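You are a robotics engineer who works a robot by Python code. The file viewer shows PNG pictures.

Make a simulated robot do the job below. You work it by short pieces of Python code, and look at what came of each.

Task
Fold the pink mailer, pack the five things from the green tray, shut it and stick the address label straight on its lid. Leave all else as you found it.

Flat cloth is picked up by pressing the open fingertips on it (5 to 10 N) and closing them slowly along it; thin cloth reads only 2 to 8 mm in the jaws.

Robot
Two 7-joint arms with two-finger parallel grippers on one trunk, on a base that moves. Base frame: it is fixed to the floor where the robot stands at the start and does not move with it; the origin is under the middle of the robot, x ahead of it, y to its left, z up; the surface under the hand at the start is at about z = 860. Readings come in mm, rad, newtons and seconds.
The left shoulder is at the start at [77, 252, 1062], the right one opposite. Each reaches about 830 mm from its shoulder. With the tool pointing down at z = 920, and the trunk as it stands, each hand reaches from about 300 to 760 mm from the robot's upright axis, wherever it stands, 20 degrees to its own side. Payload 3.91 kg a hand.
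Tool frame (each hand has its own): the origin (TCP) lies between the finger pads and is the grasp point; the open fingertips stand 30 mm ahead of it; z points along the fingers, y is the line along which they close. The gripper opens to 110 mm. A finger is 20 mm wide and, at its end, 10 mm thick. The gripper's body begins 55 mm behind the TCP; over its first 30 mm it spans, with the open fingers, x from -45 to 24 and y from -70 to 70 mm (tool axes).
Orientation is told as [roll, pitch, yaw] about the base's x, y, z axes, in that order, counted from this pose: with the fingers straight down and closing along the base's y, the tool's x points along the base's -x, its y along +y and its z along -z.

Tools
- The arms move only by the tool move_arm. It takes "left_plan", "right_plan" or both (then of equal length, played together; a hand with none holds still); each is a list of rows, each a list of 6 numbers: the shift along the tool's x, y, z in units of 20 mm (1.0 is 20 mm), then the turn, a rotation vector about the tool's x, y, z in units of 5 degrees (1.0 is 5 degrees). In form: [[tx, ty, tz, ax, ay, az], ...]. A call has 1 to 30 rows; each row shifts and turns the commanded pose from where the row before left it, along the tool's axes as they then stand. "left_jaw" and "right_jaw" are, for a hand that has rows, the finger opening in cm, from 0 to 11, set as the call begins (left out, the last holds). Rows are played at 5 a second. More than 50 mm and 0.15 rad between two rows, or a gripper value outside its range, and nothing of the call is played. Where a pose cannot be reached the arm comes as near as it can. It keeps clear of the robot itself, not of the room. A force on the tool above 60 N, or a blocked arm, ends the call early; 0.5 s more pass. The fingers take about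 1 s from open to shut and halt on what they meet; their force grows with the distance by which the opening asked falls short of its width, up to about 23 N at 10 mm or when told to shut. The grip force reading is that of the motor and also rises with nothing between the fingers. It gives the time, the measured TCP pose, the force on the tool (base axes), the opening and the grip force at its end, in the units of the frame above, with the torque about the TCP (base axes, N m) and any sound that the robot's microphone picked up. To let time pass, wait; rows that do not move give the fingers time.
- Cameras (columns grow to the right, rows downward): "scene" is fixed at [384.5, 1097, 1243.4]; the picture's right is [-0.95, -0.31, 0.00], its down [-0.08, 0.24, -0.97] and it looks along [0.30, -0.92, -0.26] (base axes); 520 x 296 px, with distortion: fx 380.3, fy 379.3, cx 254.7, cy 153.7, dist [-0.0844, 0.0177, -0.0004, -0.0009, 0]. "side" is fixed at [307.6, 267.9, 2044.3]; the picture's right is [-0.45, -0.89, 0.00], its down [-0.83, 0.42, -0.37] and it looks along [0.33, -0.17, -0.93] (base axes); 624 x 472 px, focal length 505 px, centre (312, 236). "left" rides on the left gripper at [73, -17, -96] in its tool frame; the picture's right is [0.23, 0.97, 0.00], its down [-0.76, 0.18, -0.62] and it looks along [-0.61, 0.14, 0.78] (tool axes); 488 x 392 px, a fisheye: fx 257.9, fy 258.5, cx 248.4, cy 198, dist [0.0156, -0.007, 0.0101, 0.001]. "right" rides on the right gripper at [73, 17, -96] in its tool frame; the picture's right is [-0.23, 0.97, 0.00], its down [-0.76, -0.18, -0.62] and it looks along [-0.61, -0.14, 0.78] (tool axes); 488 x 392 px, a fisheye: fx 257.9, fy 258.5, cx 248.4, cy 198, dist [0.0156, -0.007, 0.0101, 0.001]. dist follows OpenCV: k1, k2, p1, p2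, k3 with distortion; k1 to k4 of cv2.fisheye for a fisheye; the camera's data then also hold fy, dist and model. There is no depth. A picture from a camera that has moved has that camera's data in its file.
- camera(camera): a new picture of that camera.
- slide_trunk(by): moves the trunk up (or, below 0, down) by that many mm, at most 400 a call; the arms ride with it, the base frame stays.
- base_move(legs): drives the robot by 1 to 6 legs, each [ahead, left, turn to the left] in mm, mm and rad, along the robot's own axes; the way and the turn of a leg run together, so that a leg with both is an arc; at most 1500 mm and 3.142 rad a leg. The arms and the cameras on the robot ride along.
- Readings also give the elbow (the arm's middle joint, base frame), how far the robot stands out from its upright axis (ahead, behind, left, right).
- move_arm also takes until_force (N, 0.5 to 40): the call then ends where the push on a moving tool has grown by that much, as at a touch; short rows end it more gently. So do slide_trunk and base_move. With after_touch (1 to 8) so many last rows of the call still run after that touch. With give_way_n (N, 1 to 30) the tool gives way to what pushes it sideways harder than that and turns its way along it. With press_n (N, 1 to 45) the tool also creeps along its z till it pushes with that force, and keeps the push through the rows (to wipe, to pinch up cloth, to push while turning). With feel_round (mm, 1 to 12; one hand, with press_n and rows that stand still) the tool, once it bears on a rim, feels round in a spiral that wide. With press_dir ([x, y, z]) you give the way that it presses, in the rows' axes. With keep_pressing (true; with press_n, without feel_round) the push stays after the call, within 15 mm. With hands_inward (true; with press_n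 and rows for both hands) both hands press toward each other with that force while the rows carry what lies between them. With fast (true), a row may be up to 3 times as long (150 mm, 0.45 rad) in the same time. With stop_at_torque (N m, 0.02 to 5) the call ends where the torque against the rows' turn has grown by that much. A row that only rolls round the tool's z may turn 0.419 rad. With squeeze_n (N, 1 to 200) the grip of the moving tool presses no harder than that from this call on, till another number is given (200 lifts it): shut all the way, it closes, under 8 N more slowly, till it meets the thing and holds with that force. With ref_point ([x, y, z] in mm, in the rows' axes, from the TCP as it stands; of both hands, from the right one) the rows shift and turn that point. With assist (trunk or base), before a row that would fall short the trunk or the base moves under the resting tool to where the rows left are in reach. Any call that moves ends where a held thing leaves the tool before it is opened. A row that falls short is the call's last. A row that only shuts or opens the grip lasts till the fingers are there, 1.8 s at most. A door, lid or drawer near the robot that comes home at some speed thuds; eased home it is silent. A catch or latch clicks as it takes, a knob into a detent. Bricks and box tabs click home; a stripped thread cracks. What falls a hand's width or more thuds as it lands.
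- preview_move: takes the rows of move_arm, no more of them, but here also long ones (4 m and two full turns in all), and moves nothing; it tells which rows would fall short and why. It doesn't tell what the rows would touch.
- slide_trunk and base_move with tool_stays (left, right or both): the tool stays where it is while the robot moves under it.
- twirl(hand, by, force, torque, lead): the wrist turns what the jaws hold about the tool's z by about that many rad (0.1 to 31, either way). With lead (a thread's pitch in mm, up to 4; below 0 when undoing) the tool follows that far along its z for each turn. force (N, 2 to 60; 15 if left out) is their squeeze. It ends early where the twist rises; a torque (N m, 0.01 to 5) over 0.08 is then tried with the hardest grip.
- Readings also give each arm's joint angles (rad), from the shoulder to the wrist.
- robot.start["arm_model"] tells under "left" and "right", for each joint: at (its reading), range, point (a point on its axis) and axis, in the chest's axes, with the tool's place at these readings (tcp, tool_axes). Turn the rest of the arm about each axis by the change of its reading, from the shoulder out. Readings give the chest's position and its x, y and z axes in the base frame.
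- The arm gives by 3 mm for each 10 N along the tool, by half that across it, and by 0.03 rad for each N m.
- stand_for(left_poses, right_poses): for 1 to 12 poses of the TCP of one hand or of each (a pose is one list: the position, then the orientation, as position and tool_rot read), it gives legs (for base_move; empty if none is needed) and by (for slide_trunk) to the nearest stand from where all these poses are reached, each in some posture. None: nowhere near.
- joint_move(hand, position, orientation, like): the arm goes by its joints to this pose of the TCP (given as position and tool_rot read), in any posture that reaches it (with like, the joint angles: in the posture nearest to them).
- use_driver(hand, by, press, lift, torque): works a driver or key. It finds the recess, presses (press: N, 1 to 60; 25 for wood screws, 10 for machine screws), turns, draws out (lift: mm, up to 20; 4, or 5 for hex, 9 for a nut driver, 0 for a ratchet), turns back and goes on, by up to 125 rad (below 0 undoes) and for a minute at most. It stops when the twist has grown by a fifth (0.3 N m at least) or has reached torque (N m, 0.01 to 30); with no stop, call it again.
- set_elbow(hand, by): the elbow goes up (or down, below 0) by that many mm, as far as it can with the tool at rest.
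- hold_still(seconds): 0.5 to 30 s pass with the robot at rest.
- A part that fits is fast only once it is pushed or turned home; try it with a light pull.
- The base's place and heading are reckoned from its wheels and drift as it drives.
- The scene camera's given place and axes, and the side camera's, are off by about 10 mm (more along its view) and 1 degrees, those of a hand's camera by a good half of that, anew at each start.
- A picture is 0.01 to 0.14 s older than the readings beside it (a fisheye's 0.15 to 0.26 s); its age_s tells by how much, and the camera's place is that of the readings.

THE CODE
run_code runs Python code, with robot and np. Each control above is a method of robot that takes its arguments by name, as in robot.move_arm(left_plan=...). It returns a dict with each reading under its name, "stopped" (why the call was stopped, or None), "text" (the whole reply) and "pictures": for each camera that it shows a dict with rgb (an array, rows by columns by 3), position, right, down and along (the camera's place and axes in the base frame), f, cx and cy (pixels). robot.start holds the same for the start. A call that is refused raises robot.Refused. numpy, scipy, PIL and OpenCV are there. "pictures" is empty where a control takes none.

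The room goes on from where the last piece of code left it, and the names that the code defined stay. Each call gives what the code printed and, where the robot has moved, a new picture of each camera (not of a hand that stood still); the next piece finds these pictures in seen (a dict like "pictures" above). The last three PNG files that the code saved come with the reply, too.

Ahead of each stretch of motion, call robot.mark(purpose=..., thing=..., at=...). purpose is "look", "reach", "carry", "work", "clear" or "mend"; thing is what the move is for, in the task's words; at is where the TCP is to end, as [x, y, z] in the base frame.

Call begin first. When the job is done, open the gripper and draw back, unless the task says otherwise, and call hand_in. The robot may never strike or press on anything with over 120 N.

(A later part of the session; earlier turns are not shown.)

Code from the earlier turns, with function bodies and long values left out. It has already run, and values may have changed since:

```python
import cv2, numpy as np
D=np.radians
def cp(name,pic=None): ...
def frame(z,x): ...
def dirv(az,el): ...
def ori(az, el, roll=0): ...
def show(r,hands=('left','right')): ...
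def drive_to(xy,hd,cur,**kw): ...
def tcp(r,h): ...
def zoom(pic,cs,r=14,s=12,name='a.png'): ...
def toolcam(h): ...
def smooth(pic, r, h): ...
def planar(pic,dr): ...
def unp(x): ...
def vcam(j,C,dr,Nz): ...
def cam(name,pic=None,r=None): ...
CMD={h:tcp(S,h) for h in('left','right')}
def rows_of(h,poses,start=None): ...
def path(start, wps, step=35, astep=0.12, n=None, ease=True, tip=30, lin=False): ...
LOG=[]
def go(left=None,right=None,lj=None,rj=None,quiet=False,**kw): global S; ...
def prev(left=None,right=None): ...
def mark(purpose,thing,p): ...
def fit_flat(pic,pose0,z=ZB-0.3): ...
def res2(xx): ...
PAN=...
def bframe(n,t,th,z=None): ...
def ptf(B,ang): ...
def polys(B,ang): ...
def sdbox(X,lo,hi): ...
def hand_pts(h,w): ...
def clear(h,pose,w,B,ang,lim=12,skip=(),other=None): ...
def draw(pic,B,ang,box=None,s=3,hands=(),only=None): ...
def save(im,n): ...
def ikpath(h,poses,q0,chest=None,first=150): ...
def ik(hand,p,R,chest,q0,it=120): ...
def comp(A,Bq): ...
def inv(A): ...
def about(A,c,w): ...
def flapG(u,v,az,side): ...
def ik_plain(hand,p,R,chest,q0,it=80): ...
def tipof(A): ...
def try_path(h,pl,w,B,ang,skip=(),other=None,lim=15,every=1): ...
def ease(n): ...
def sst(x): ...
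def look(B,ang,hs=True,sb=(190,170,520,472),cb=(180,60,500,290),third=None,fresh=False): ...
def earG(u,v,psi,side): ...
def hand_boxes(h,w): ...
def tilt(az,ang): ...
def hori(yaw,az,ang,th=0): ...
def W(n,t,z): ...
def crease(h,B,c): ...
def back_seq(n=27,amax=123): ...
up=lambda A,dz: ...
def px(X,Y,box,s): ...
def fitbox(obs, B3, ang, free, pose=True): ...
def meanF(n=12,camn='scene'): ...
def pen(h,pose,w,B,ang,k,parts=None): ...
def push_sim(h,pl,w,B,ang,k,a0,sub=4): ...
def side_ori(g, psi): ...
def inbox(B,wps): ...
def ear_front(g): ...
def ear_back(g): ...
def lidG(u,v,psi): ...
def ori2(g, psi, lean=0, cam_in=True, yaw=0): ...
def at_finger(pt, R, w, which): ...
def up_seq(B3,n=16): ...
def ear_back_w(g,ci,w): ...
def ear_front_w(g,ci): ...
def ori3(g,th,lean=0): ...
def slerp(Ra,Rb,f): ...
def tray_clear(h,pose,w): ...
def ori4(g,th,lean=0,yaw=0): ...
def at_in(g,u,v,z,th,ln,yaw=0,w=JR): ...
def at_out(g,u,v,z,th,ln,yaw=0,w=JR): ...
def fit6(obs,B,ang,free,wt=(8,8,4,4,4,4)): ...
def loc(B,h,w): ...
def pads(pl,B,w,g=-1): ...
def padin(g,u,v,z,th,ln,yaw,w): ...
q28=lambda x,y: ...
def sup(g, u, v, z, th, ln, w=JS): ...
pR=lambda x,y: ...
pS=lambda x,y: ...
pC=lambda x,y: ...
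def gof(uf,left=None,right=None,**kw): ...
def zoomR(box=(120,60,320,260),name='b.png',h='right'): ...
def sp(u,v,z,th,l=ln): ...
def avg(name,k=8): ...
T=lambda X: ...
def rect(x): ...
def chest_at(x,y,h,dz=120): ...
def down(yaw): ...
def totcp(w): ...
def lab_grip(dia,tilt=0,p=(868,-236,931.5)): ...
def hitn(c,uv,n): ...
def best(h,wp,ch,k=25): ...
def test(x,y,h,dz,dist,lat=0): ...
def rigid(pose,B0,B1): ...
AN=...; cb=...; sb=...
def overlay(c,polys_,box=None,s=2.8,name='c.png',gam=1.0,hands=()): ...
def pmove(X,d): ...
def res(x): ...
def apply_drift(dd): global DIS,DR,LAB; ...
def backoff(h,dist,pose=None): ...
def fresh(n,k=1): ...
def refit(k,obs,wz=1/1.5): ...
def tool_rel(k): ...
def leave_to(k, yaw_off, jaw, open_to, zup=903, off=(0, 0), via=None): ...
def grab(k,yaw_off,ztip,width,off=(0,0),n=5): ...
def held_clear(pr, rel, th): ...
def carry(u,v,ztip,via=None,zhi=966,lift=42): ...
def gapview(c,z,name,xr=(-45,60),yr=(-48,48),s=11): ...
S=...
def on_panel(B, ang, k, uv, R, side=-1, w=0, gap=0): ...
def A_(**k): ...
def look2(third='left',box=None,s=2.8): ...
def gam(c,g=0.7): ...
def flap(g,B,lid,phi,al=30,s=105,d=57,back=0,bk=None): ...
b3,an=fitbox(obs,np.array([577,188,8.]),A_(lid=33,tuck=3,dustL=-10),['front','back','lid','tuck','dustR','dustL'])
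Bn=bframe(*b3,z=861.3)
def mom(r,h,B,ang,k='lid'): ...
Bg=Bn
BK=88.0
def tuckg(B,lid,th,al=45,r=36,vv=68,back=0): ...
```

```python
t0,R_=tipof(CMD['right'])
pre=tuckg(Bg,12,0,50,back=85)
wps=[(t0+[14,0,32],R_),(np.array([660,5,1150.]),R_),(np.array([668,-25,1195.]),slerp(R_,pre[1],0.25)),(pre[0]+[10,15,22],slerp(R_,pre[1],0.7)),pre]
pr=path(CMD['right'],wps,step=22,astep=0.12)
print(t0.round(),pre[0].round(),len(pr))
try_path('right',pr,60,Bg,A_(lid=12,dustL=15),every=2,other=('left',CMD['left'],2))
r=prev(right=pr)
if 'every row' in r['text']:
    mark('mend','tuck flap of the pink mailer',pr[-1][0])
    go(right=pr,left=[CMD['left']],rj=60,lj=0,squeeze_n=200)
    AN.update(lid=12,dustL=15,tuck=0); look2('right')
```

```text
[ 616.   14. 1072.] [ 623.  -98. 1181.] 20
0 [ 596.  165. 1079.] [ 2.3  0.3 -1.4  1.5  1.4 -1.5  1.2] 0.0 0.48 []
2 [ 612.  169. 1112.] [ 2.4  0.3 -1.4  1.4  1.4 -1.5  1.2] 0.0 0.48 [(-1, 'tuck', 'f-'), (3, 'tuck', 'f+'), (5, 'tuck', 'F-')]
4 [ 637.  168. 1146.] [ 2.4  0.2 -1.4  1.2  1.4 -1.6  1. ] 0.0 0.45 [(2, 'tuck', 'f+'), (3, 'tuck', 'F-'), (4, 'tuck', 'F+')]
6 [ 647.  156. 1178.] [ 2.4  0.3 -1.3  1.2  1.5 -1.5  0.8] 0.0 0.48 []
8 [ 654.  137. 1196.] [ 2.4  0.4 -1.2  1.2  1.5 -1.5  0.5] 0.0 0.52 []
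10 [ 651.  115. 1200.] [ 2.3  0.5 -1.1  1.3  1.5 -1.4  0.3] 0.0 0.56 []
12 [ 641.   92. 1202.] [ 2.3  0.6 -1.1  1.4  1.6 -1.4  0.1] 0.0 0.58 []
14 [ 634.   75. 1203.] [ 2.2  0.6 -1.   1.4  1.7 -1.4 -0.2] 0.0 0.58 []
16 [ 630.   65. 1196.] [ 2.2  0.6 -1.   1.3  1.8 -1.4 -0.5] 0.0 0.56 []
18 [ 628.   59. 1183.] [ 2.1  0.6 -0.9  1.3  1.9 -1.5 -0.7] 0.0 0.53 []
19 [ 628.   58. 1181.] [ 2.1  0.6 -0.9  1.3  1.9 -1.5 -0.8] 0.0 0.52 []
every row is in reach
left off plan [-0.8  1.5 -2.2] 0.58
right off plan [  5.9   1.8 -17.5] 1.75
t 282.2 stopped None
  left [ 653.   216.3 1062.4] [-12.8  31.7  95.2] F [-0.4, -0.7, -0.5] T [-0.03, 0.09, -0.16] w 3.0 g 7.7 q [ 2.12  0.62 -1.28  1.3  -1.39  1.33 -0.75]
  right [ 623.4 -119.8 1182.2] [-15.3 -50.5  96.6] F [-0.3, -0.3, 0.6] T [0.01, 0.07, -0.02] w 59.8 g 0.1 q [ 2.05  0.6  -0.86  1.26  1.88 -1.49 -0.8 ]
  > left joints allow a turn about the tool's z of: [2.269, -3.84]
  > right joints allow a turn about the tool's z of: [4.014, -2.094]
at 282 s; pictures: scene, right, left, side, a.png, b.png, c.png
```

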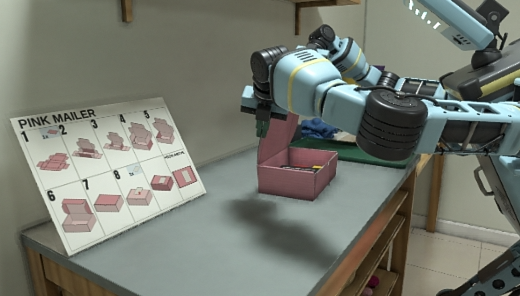

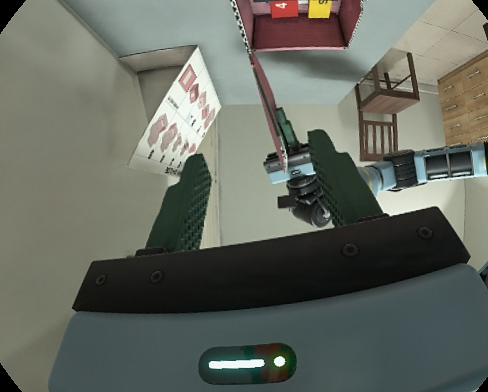

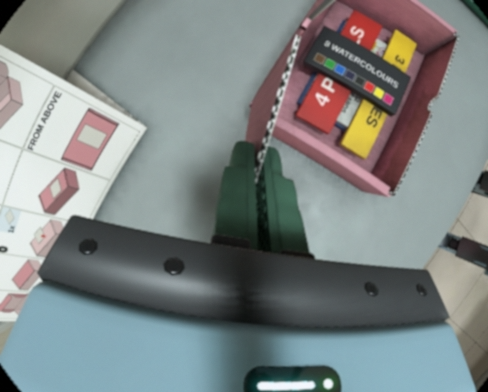

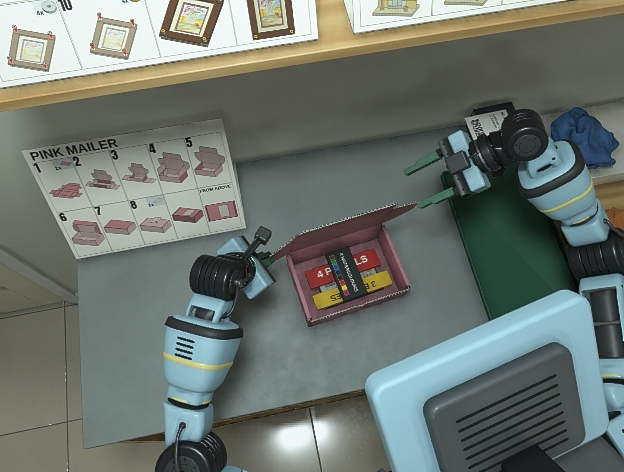

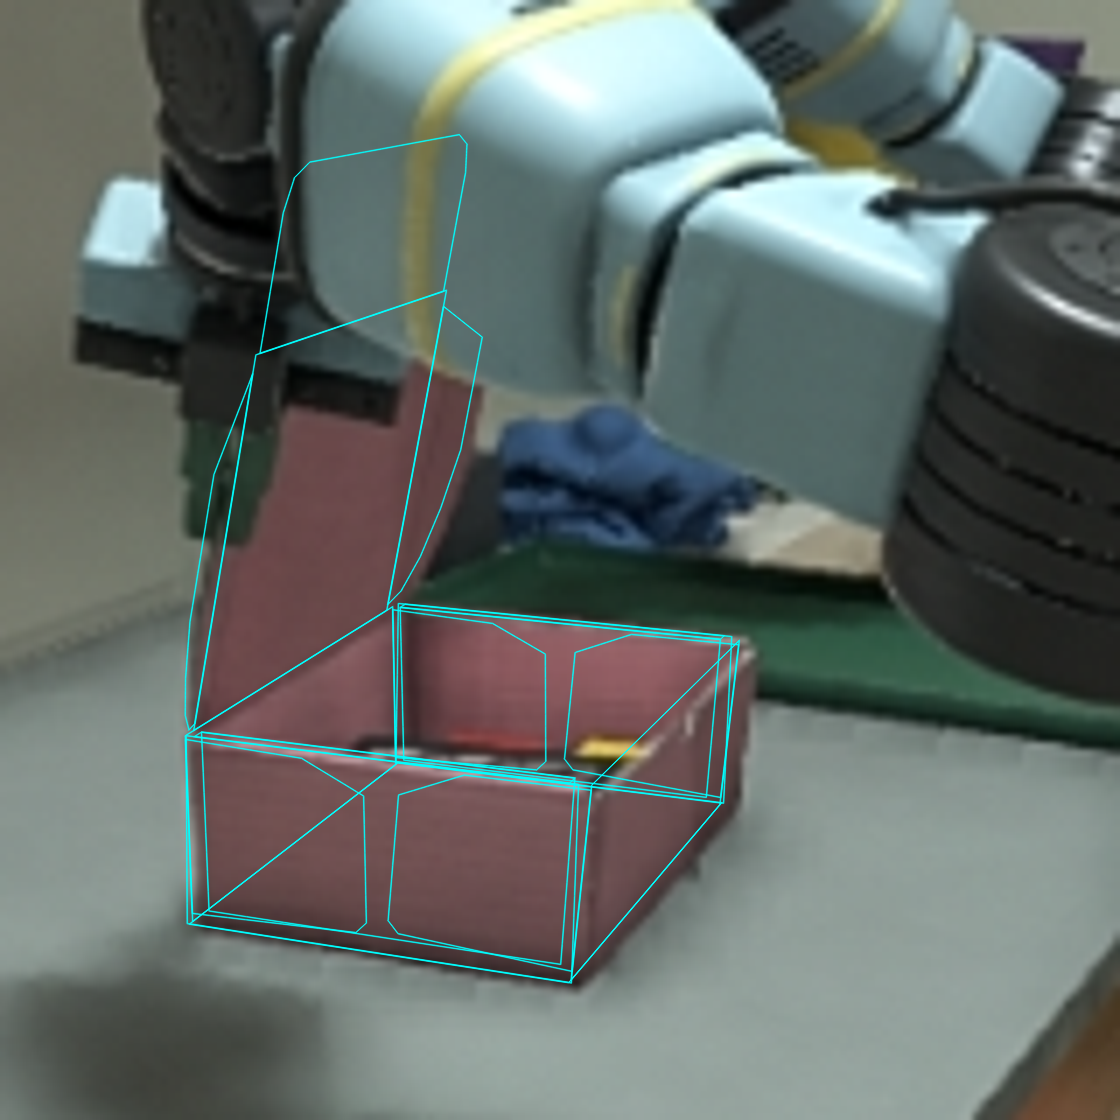

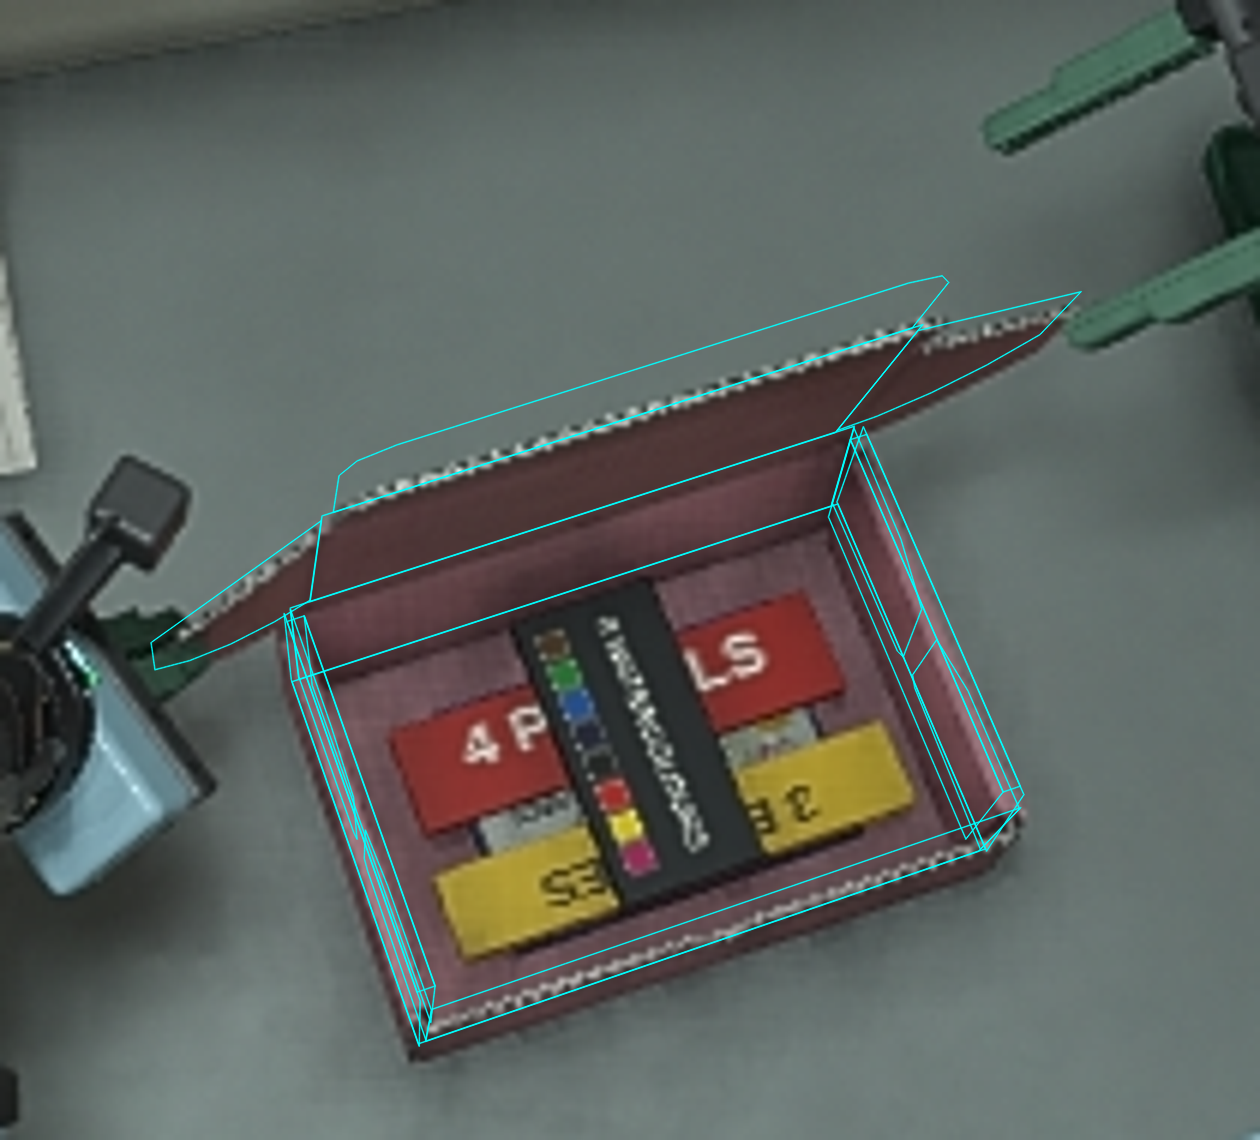

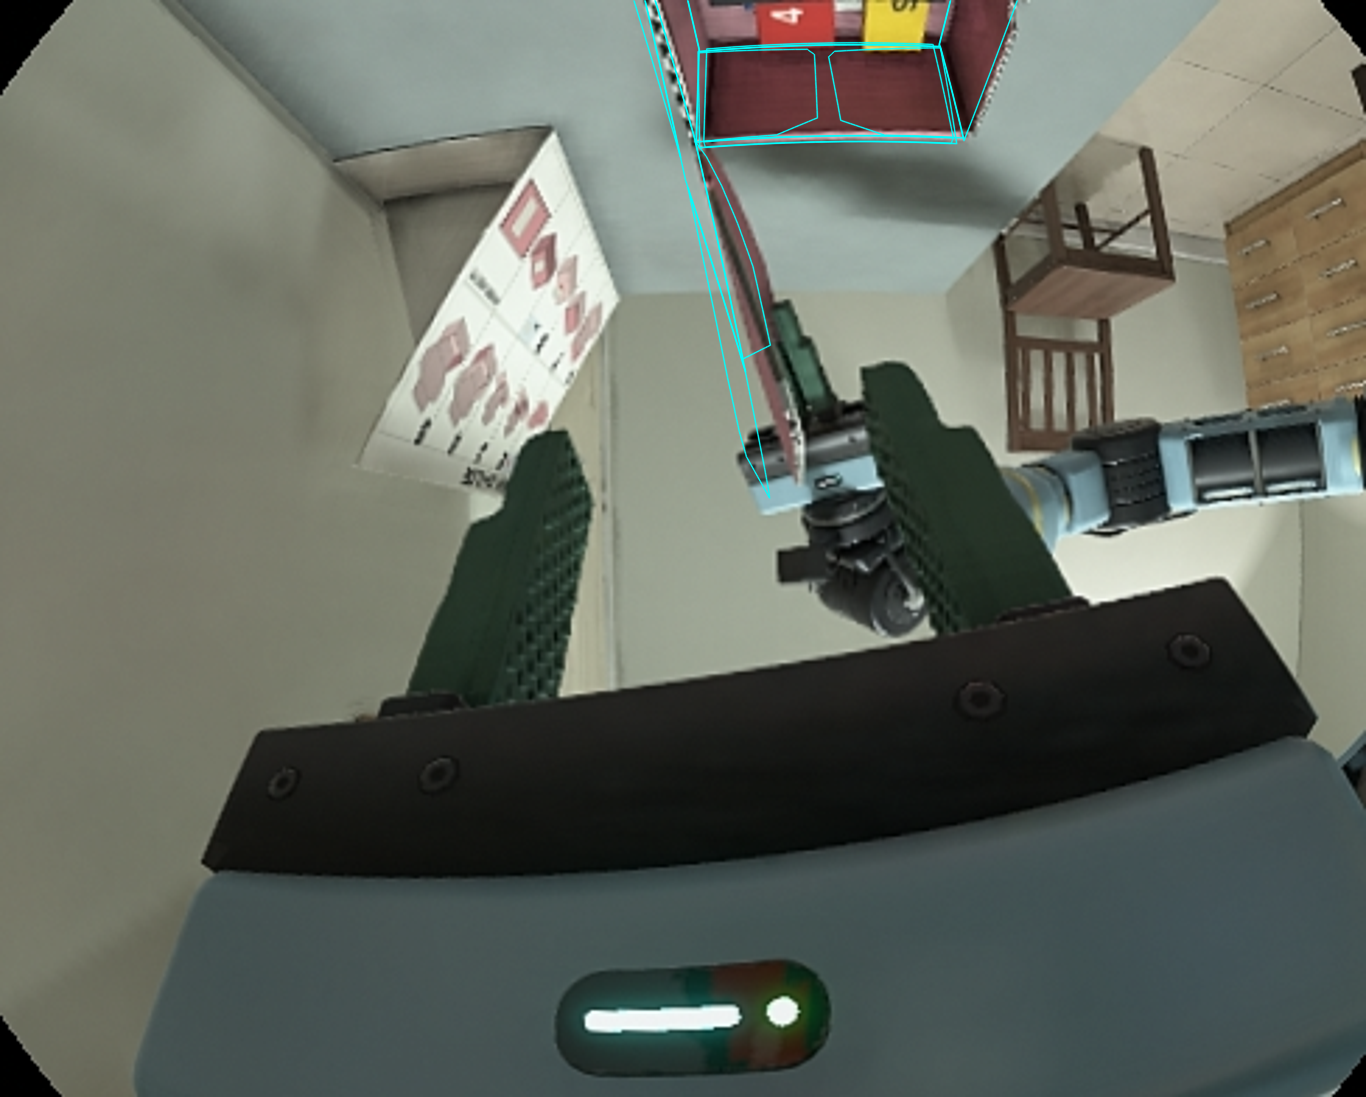

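```python
print([(r['time_s'],h[0],r[h+'_width'],r[h+'_finger_force']) for r in LOG[4:24] for h in('left','right') if r[h+'_width']<5][:24])
print([(r['time_s'],h[0],r[h+'_width'],r[h+'_finger_force']) for r in LOG[-5:] for h in('left','right')])
print(S['text'][:900])
CS=fresh('scene',6); CD=fresh('side',6); CR=fresh('right',3); CL=fresh('left',3)
b1=(245,135,345,210); b2=(275,190,425,335)
save(draw(gam(CS),None,None,b1,13),'a.png'); save(draw(gam(CD),None,None,b2,9),'b.png'); save(draw(gam(CL,0.8),None,None,None,2.8),'c.png')
```

```text
[(24.1, 'r', 2.6, 23.1), (29.8, 'r', 2.6, 23.1), (36.2, 'r', 2.6, 23.2), (37.7, 'r', 2.6, 23.3), (38.4, 'l', 2.3, 23.3), (38.4, 'r', 2.6, 23.1), (44.3, 'l', 2.4, 22.9), (44.3, 'r', 2.6, 23.0), (46.6, 'r', 2.6, 22.9), (51.5, 'r', 2.6, 22.8), (53.9, 'l', 0.0, 17.7), (53.9, 'r', 2.6, 23.2), (57.7, 'r', 2.6, 22.6), (61.3, 'r', 2.6, 23.0), (62.2, 'l', 2.4, 23.5), (62.2, 'r', 2.6, 23.7), (65.5, 'l', 3.0, 23.4), (70.9, 'l', 2.6, 23.0), (76.2, 'l', 2.4, 22.9), (81.5, 'l', 2.4, 22.6), (85.7, 'l', 2.2, 22.9), (88.1, 'l', 2.2, 23.1), (90.5, 'l', 2.6, 22.5)]
[(268.3, 'l', 40.0, 0.1), (268.3, 'r', 36.1, 0.0), (271.5, 'l', 2.2, 14.4), (271.5, 'r', 0.0, 18.2), (273.4, 'l', 2.2, 14.1), (273.4, 'r', 0.0, 17.6), (277.9, 'l', 15.8, 13.9), (277.9, 'r', 0.0, 18.0), (282.2, 'l', 3.0, 7.7), (282.2, 'r', 59.8, 0.1)]
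time_s: 282.2
left_position: [653.0, 216.3, 1062.4]
left_tool_rot: [-0.224, 0.554, 1.661]
left_contact_force: [-0.4, -0.7, -0.5]
left_ft_torque: [-0.03, 0.09, -0.16]
left_width: 3.0
left_finger_force: 7.7
left_joint angles: [2.122, 0.618, -1.283, 1.297, -1.391, 1.333, -0.747]
left_elbow: [352.0, 465.5, 1130.1]
right_position: [623.4, -119.8, 1182.2]
right_tool_rot: [-0.267, -0.881, 1.686]
right_contact_force: [-0.3, -0.3, 0.6]
right_ft_torque: [0.01, 0.07, -0.02]
right_width: 59.8
right_finger_force: 0.1
right_joint angles: [2.049, 0.602, -0.855, 1.265, 1.88, -1.492, -0.805]
right_elbow: [365.3, -377.6, 1117.3]
left joints allow a turn about the tool's z of: [2.269, -3.84]
right joints allow a turn about the tool's z of: [4.014, -2.094]
trunk travel left (down, up): [-369.0, 146.0]
robot x, y, heading: [0.8, 37.5, 0.01]
stands out: [695.0, 300.0, 497.0, 501.0]
chest position: [54.3, 39.0
at 282 s; pictures: a.png, b.png, c.png
```

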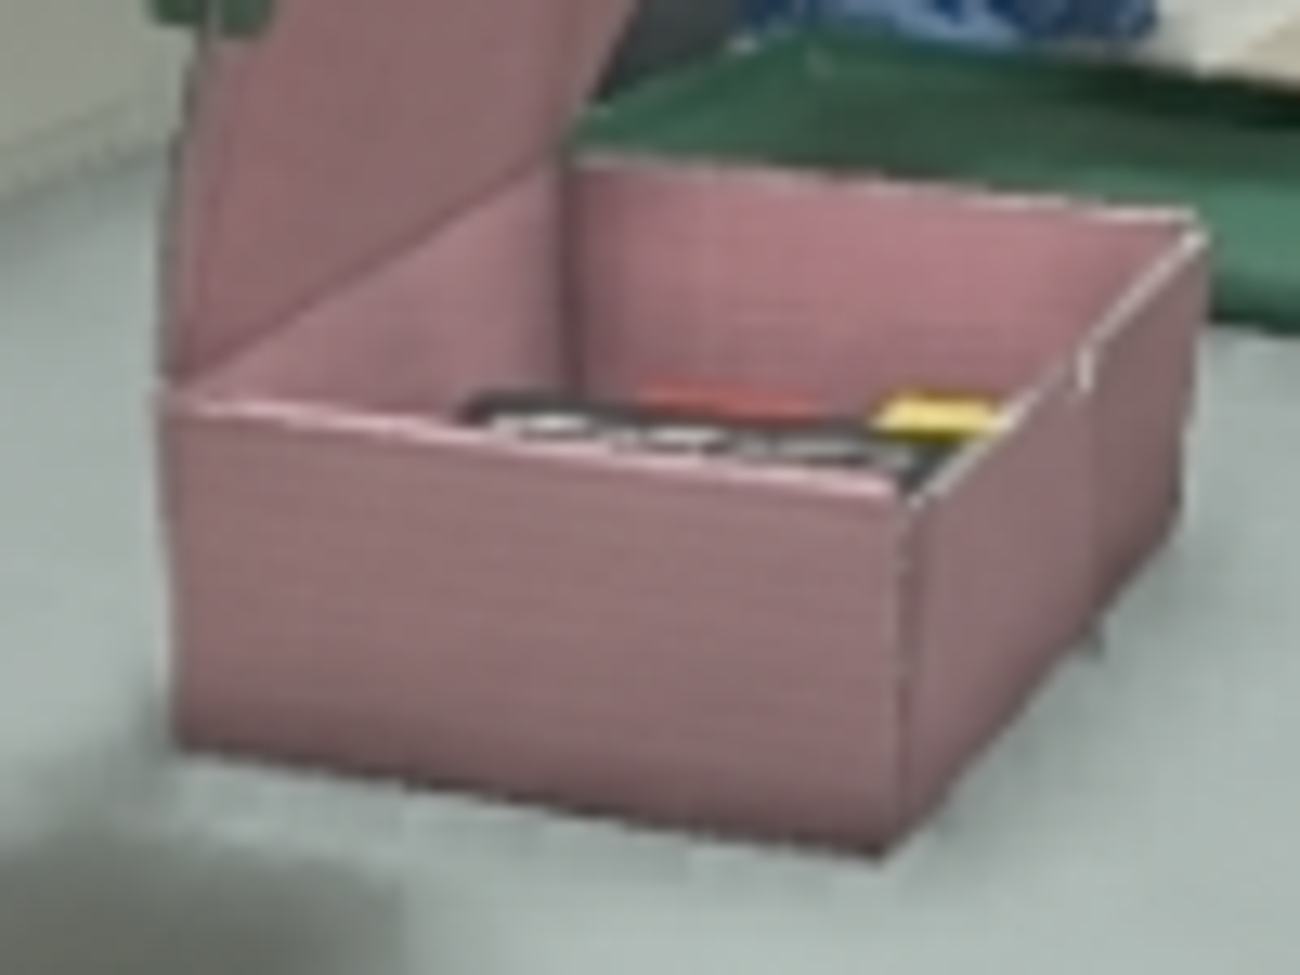

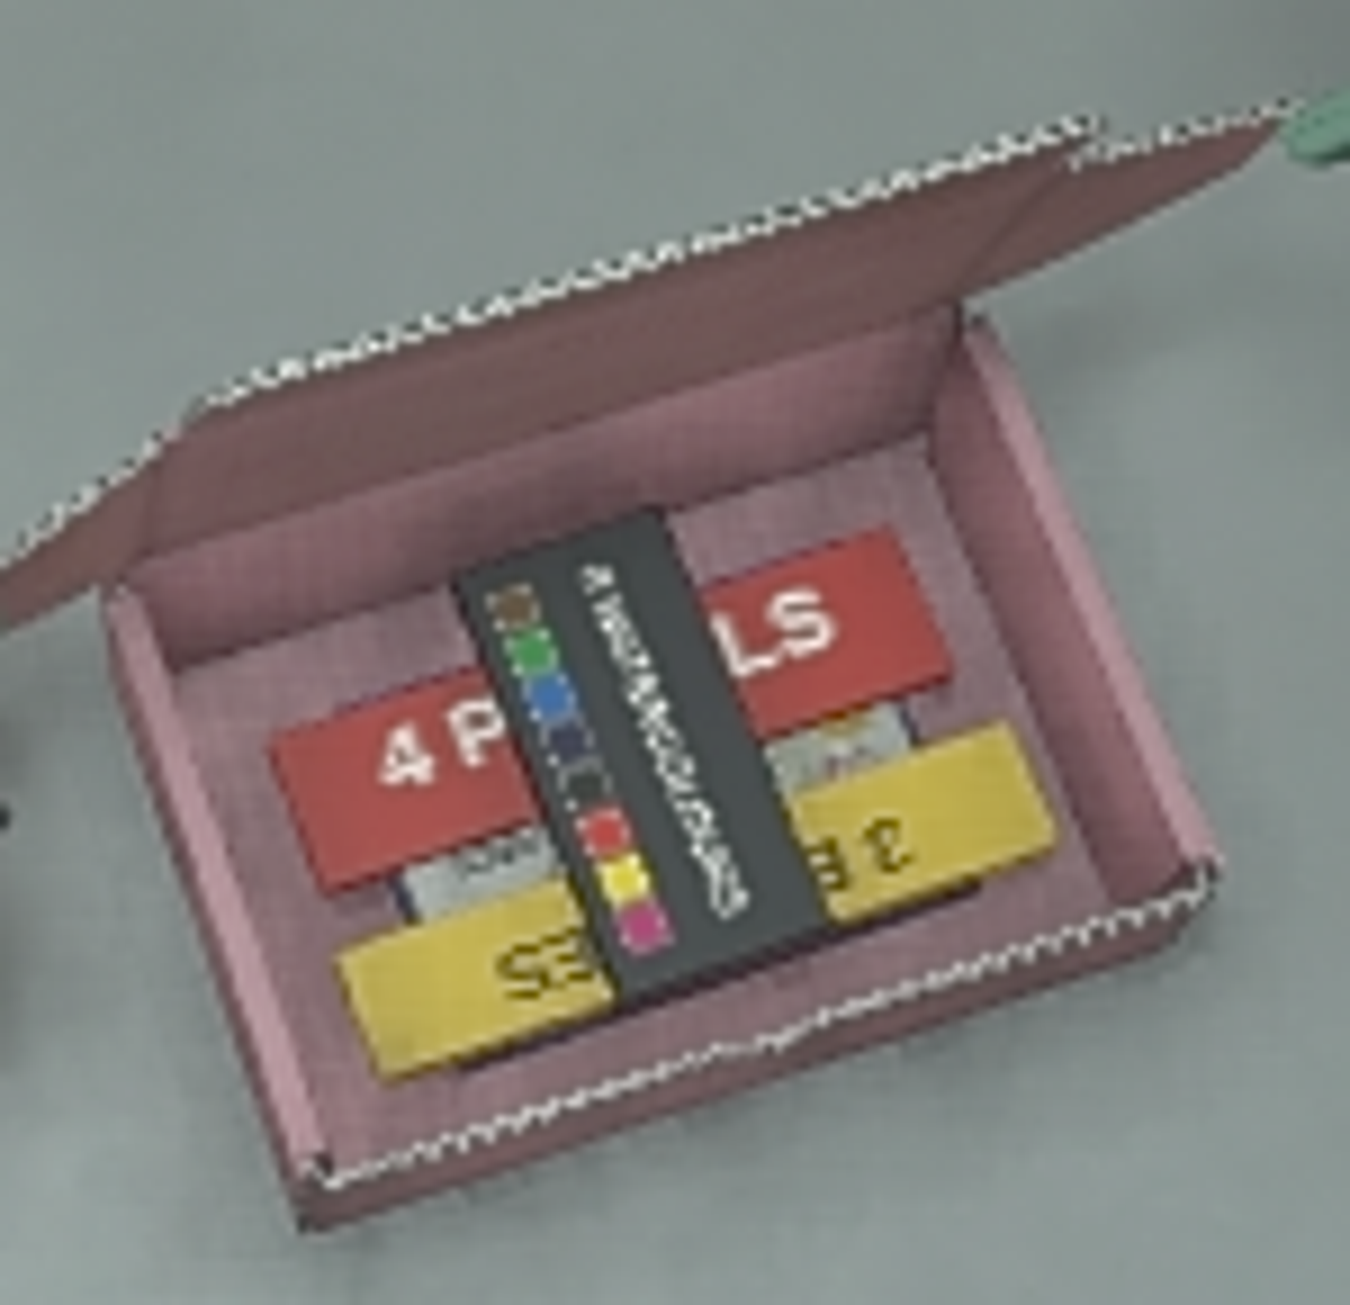

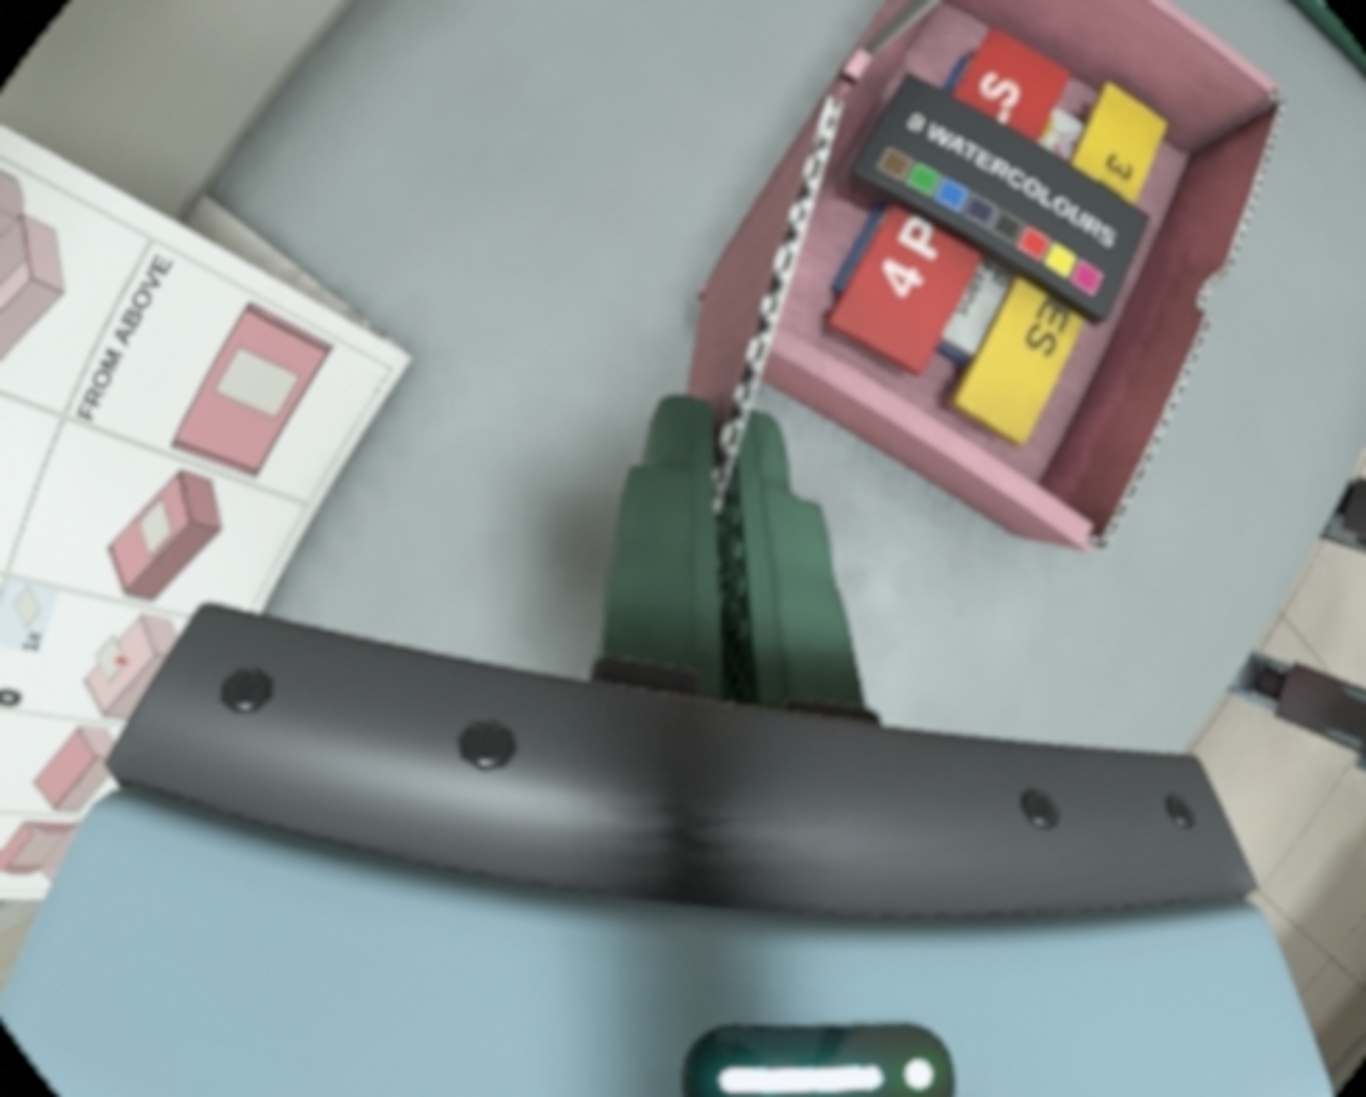

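```python
obs=[(CS,'bot',(80,122),px(176,744,b1,13)),(CS,'bot',(-80,122),px(886,856,b1,13)),(CS,'front',(-157.5,117.5),px(918,500,b1,13)),(CS,'front',(-157.5,-117.5),px(1203,234,b1,13)),(CS,'back',(157,117.5),px(168,392,b1,13)),
 (CD,'front',(-157.5,117.5),px(325,1185,b2,9)),(CD,'front',(-157.5,-117.5),px(1210,888,b2,9)),(CD,'bot',(-80,122),px(305,1228,b2,9)),(CD,'lid',(157,109.5),px(140,565,b2,9)),(CD,'lid',(157,-109.5),px(950,306,b2,9)),
 (CD,'dustR',(304,-109.5),px(1072,162,b2,9)),(CD,'dustR',(280.5,-178.5),px(1305,106,b2,9)),(CD,'dustL',(304,109.5),px(165,440,b2,9)),(CD,'tuck',(382,-96),px(1095,122,b2,9)),(CD,'tuck',(382,96),px(205,402,b2,9)),
 (CL,'front',(-157.5,117.5),q28(1102,542)),(CL,'front',(-157.5,-117.5),q28(1281,98)),(CL,'dustL',(280.5,178.5),q28(716,510)),(CL,'dustL',(304,109.5),q28(835,97)),
 (CR,'front',(-157.5,117.5),q28(975,133)),(CR,'tuck',(383,-92),q28(800,480))]
b3,an=fitbox(obs,np.array([568,184,8.]),A_(lid=13,tuck=5,dustL=15),['front','back','lid','tuck','dustR','dustL'])
Bn=bframe(*b3,z=861.3); print(Bn[0],np.degrees(np.arctan2(Bn[1][1,0],Bn[1][0,0])))
p,R=ptf(Bn,an)['dustL']; tp=tipof(tcp(S,'left')); print((R.T@(tp[0]-p)).round(1),(R.T@tp[1]).round(3)[2])
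save(draw(CS,Bn,an,cb,7),'a.png'); save(draw(CD,Bn,an,sb,6),'b.png'); save(draw(CR,Bn,an,None,2.8),'c.png')
```

```text
box [564.5 186.9   7.8] {'front': 85.5, 'back': 88.2, 'lid': 11.4, 'tuck': 8.2, 'dustR': 0.7, 'dustL': 16.4} res [-1.1, 0.4, -0.6, 0.5, 0.4, -0.6, -0.1, -1.0, -0.4, 0.4, -0.2, -0.7, 0.2, -0.7, -0.7, 0.3, 0.6, -0.4, -1.4, 0.6, -1.4, -0.4, 0.2, -0.1, -0.6, -0.2, 0.0, -0.1, 4.5, -1.9, 0.9, 0.5, 0.6, -0.1, -0.2, 1.0, 0.9, -1.7, -1.5, 4.0, -0.1, -13.2]
[593.05420212  42.70991781 861.3       ] -6.3879771914567165
[259.2 167.3  -1.7] [-0.01   0.999 -0.041]
at 282 s; pictures: a.png, b.png, c.png
```

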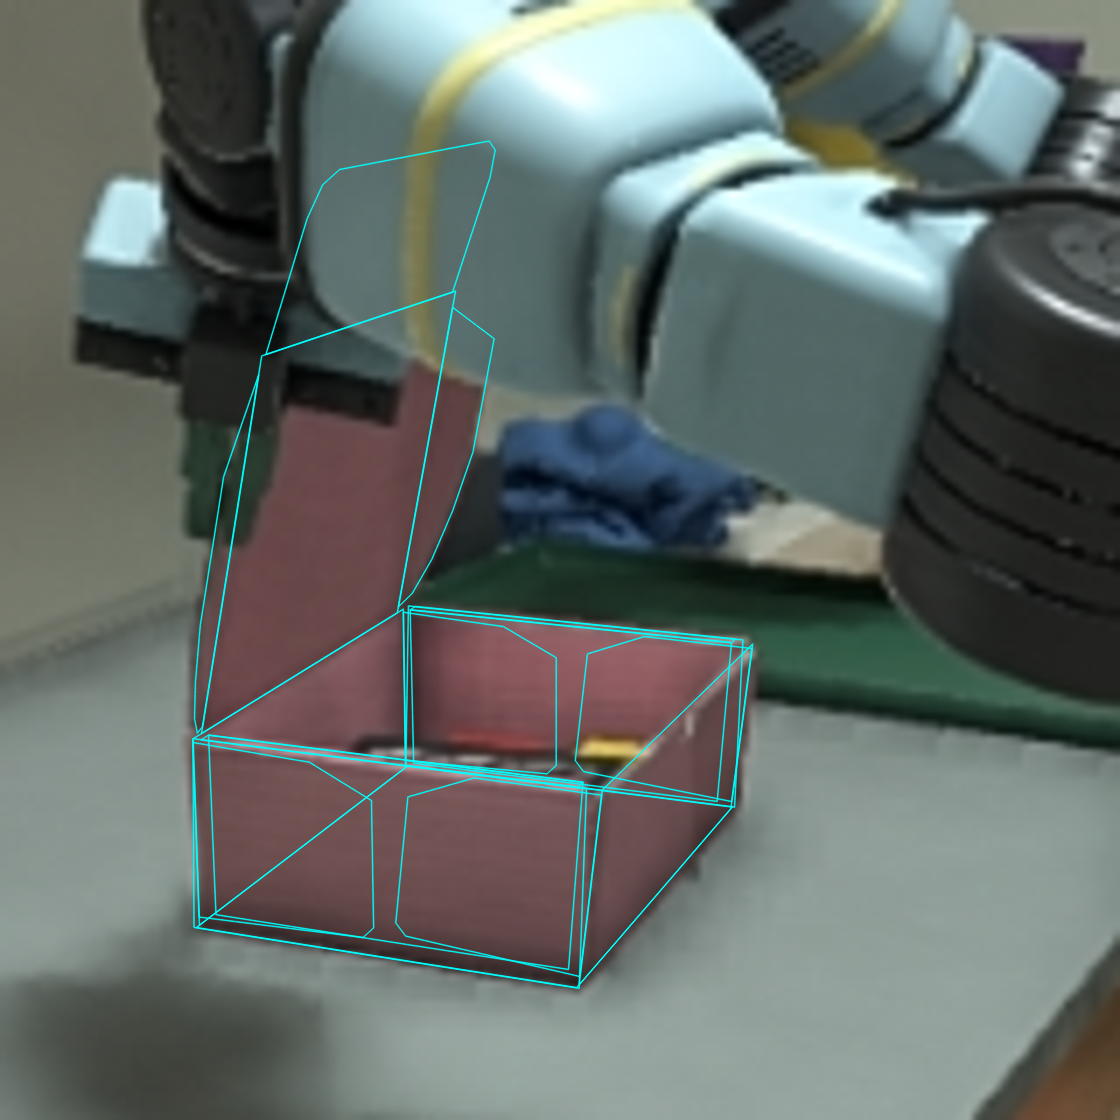

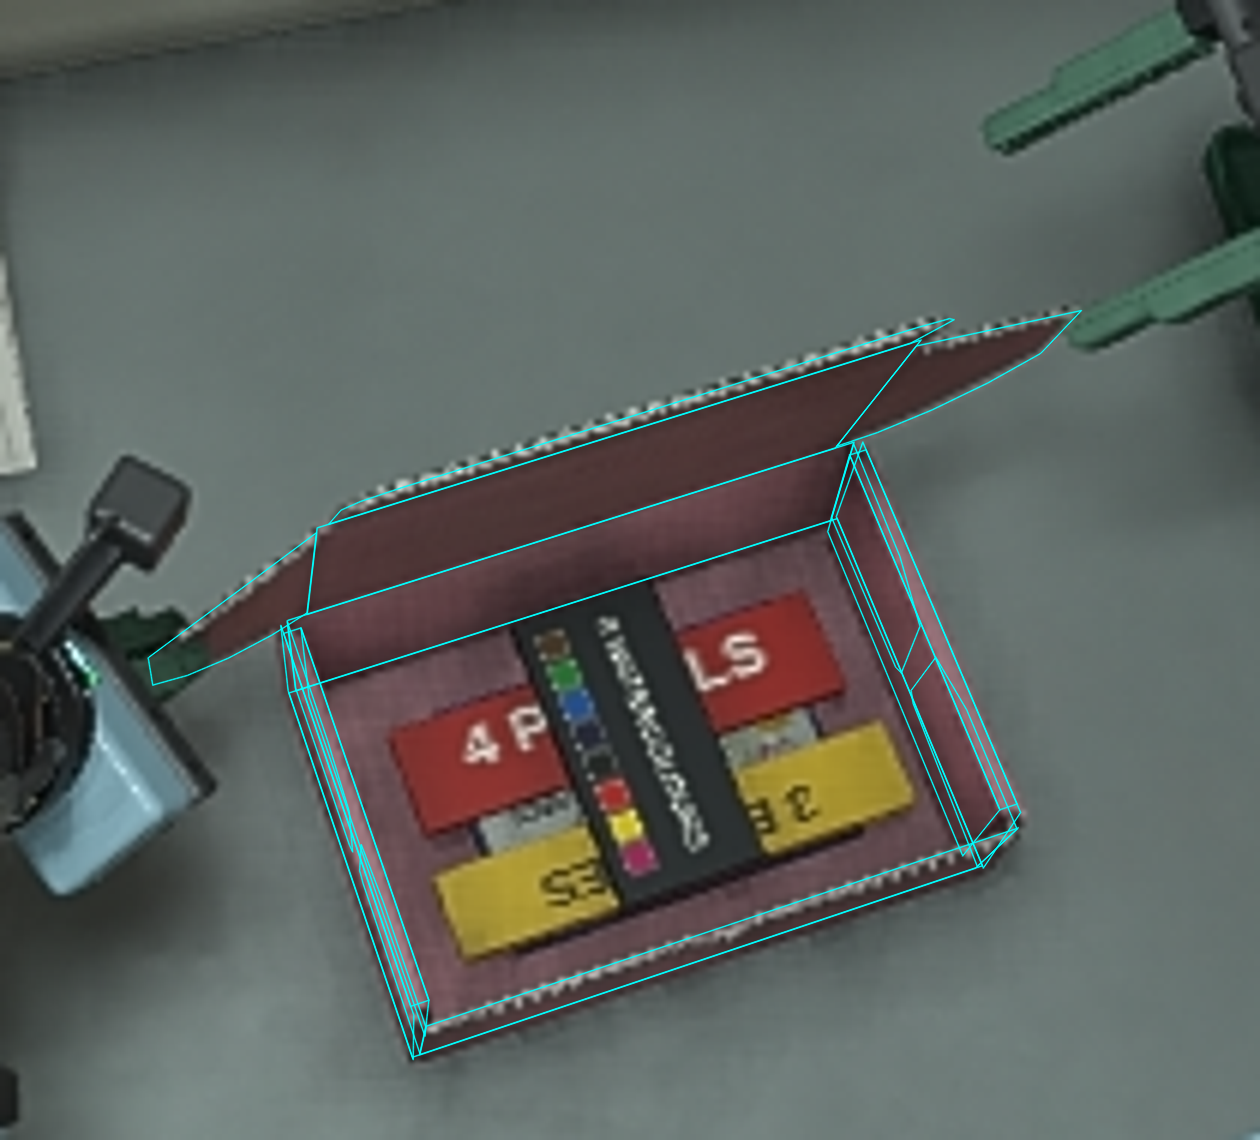

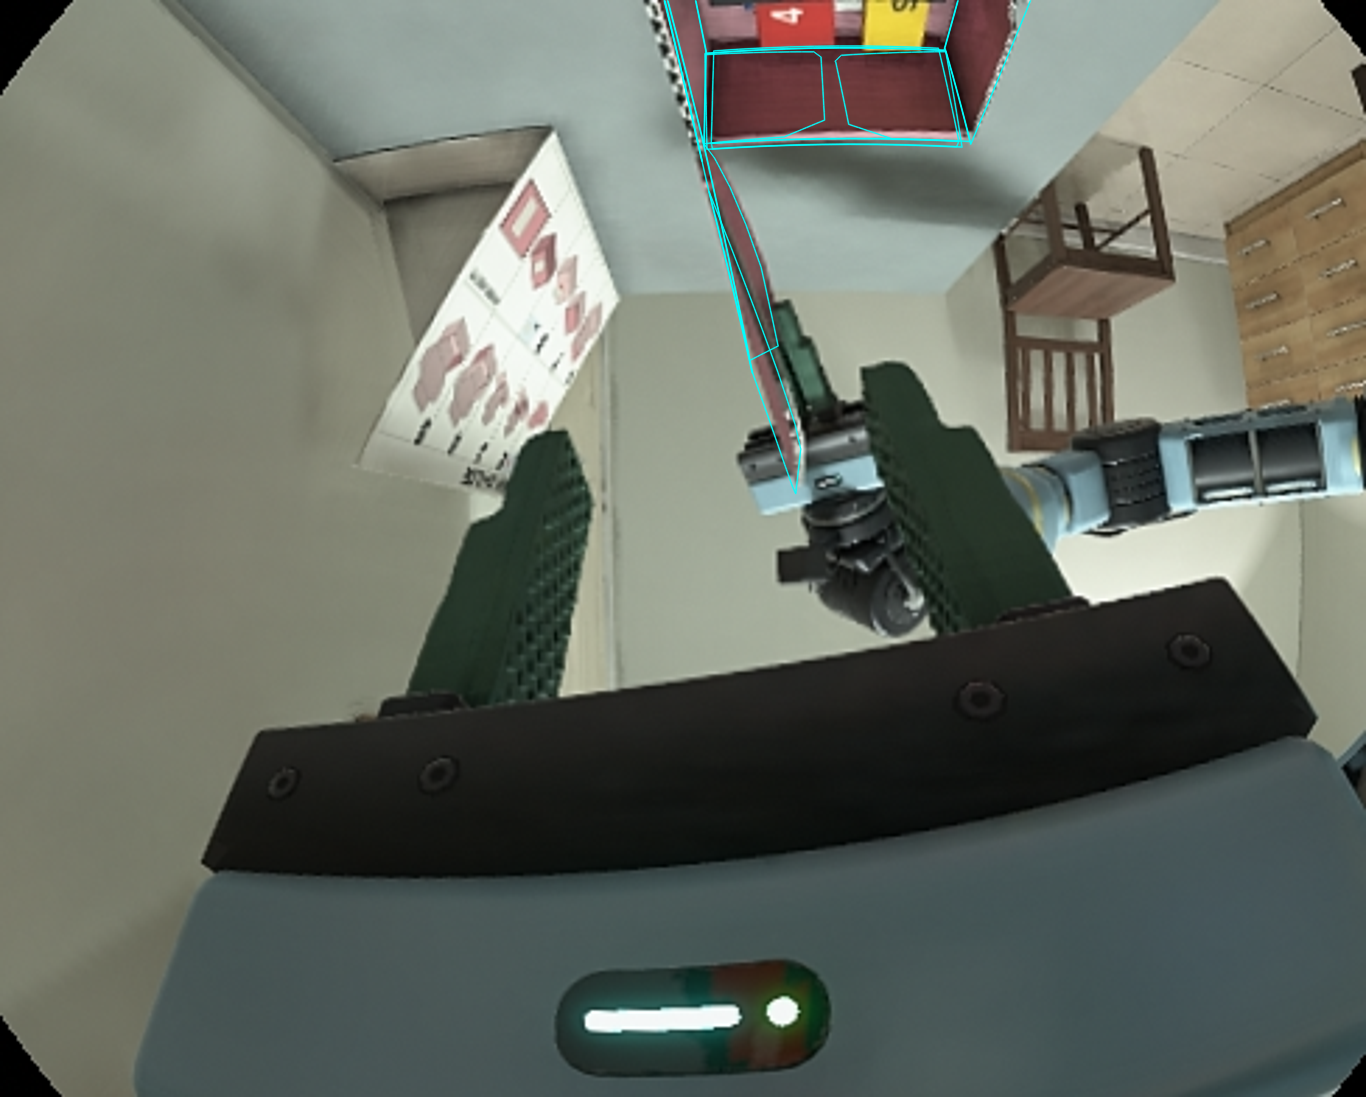

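```python
Bg=bframe(564.9,186.7,7.9,z=861.3); BK=88.2; AN.update(front=86,back=BK,lid=11.2,tuck=7.5,dustR=0.5,dustL=16.5)
g0=tuckg(Bg,11.2,7.5,50)
pr=path(CMD['right'],[tuckg(Bg,11.2,7.5,50,back=50),g0],step=16)
try_path('right',pr,30,Bg,AN,every=2)
mark('reach','tuck flap of the pink mailer',pr[-1][0])
go(right=pr,left=[CMD['left']],rj=30,lj=0)
save(draw(fresh('right',2),Bg,AN,None,2.8),'c.png'); save(draw(fresh('side',2),Bg,AN,sb,6),'b.png')
```

```text
0 [ 630.   64. 1163.] [ 2.1  0.6 -0.9  1.3  1.9 -1.5 -0.8] 0.0 0.55 []
2 [ 617.   83. 1158.] [ 2.1  0.6 -0.9  1.4  1.8 -1.4 -0.7] 0.0 0.65 []
4 [ 613.  104. 1147.] [ 2.   0.6 -0.9  1.5  1.8 -1.3 -0.7] 0.0 0.69 [(11, 'tuck', 'f-'), (15, 'tuck', 'F-')]
6 [ 618.  122. 1130.] [ 2.   0.6 -1.   1.4  1.7 -1.3 -0.7] 0.0 0.72 [(13, 'tuck', 'F-'), (13, 'tuck', 'f-')]
7 [ 620.  126. 1126.] [ 2.   0.6 -1.   1.4  1.7 -1.3 -0.7] 0.0 0.73 [(14, 'tuck', 'F+'), (14, 'tuck', 'F-'), (14, 'tuck', 'f+')]
left off plan [-0.9  1.5 -2.2] 0.58
right off plan [ 0.4  0.4 -2.5] 0.14
t 284.3 stopped None
  left [ 652.9  216.3 1062.4] [-12.8  31.7  95.2] F [-0.8, 0.3, 0.1] T [0.04, 0.04, -0.15] w 3.0 g 8.0 q [ 2.12  0.62 -1.28  1.3  -1.39  1.33 -0.75]
  right [ 623.8  -52.1 1142.1] [-25.1 -47.2 102.7] F [0.7, 0.2, 0.3] T [0.0, -0.04, -0.02] w 29.7 g 0.1 q [ 1.97  0.55 -0.9   1.44  1.7  -1.31 -0.73]
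  > left joints allow a turn about the tool's z of: [2.269, -3.84]
  > right joints allow a turn about the tool's z of: [3.84, -2.269]
at 284 s; pictures: scene, right, side, c.png, b.png
```

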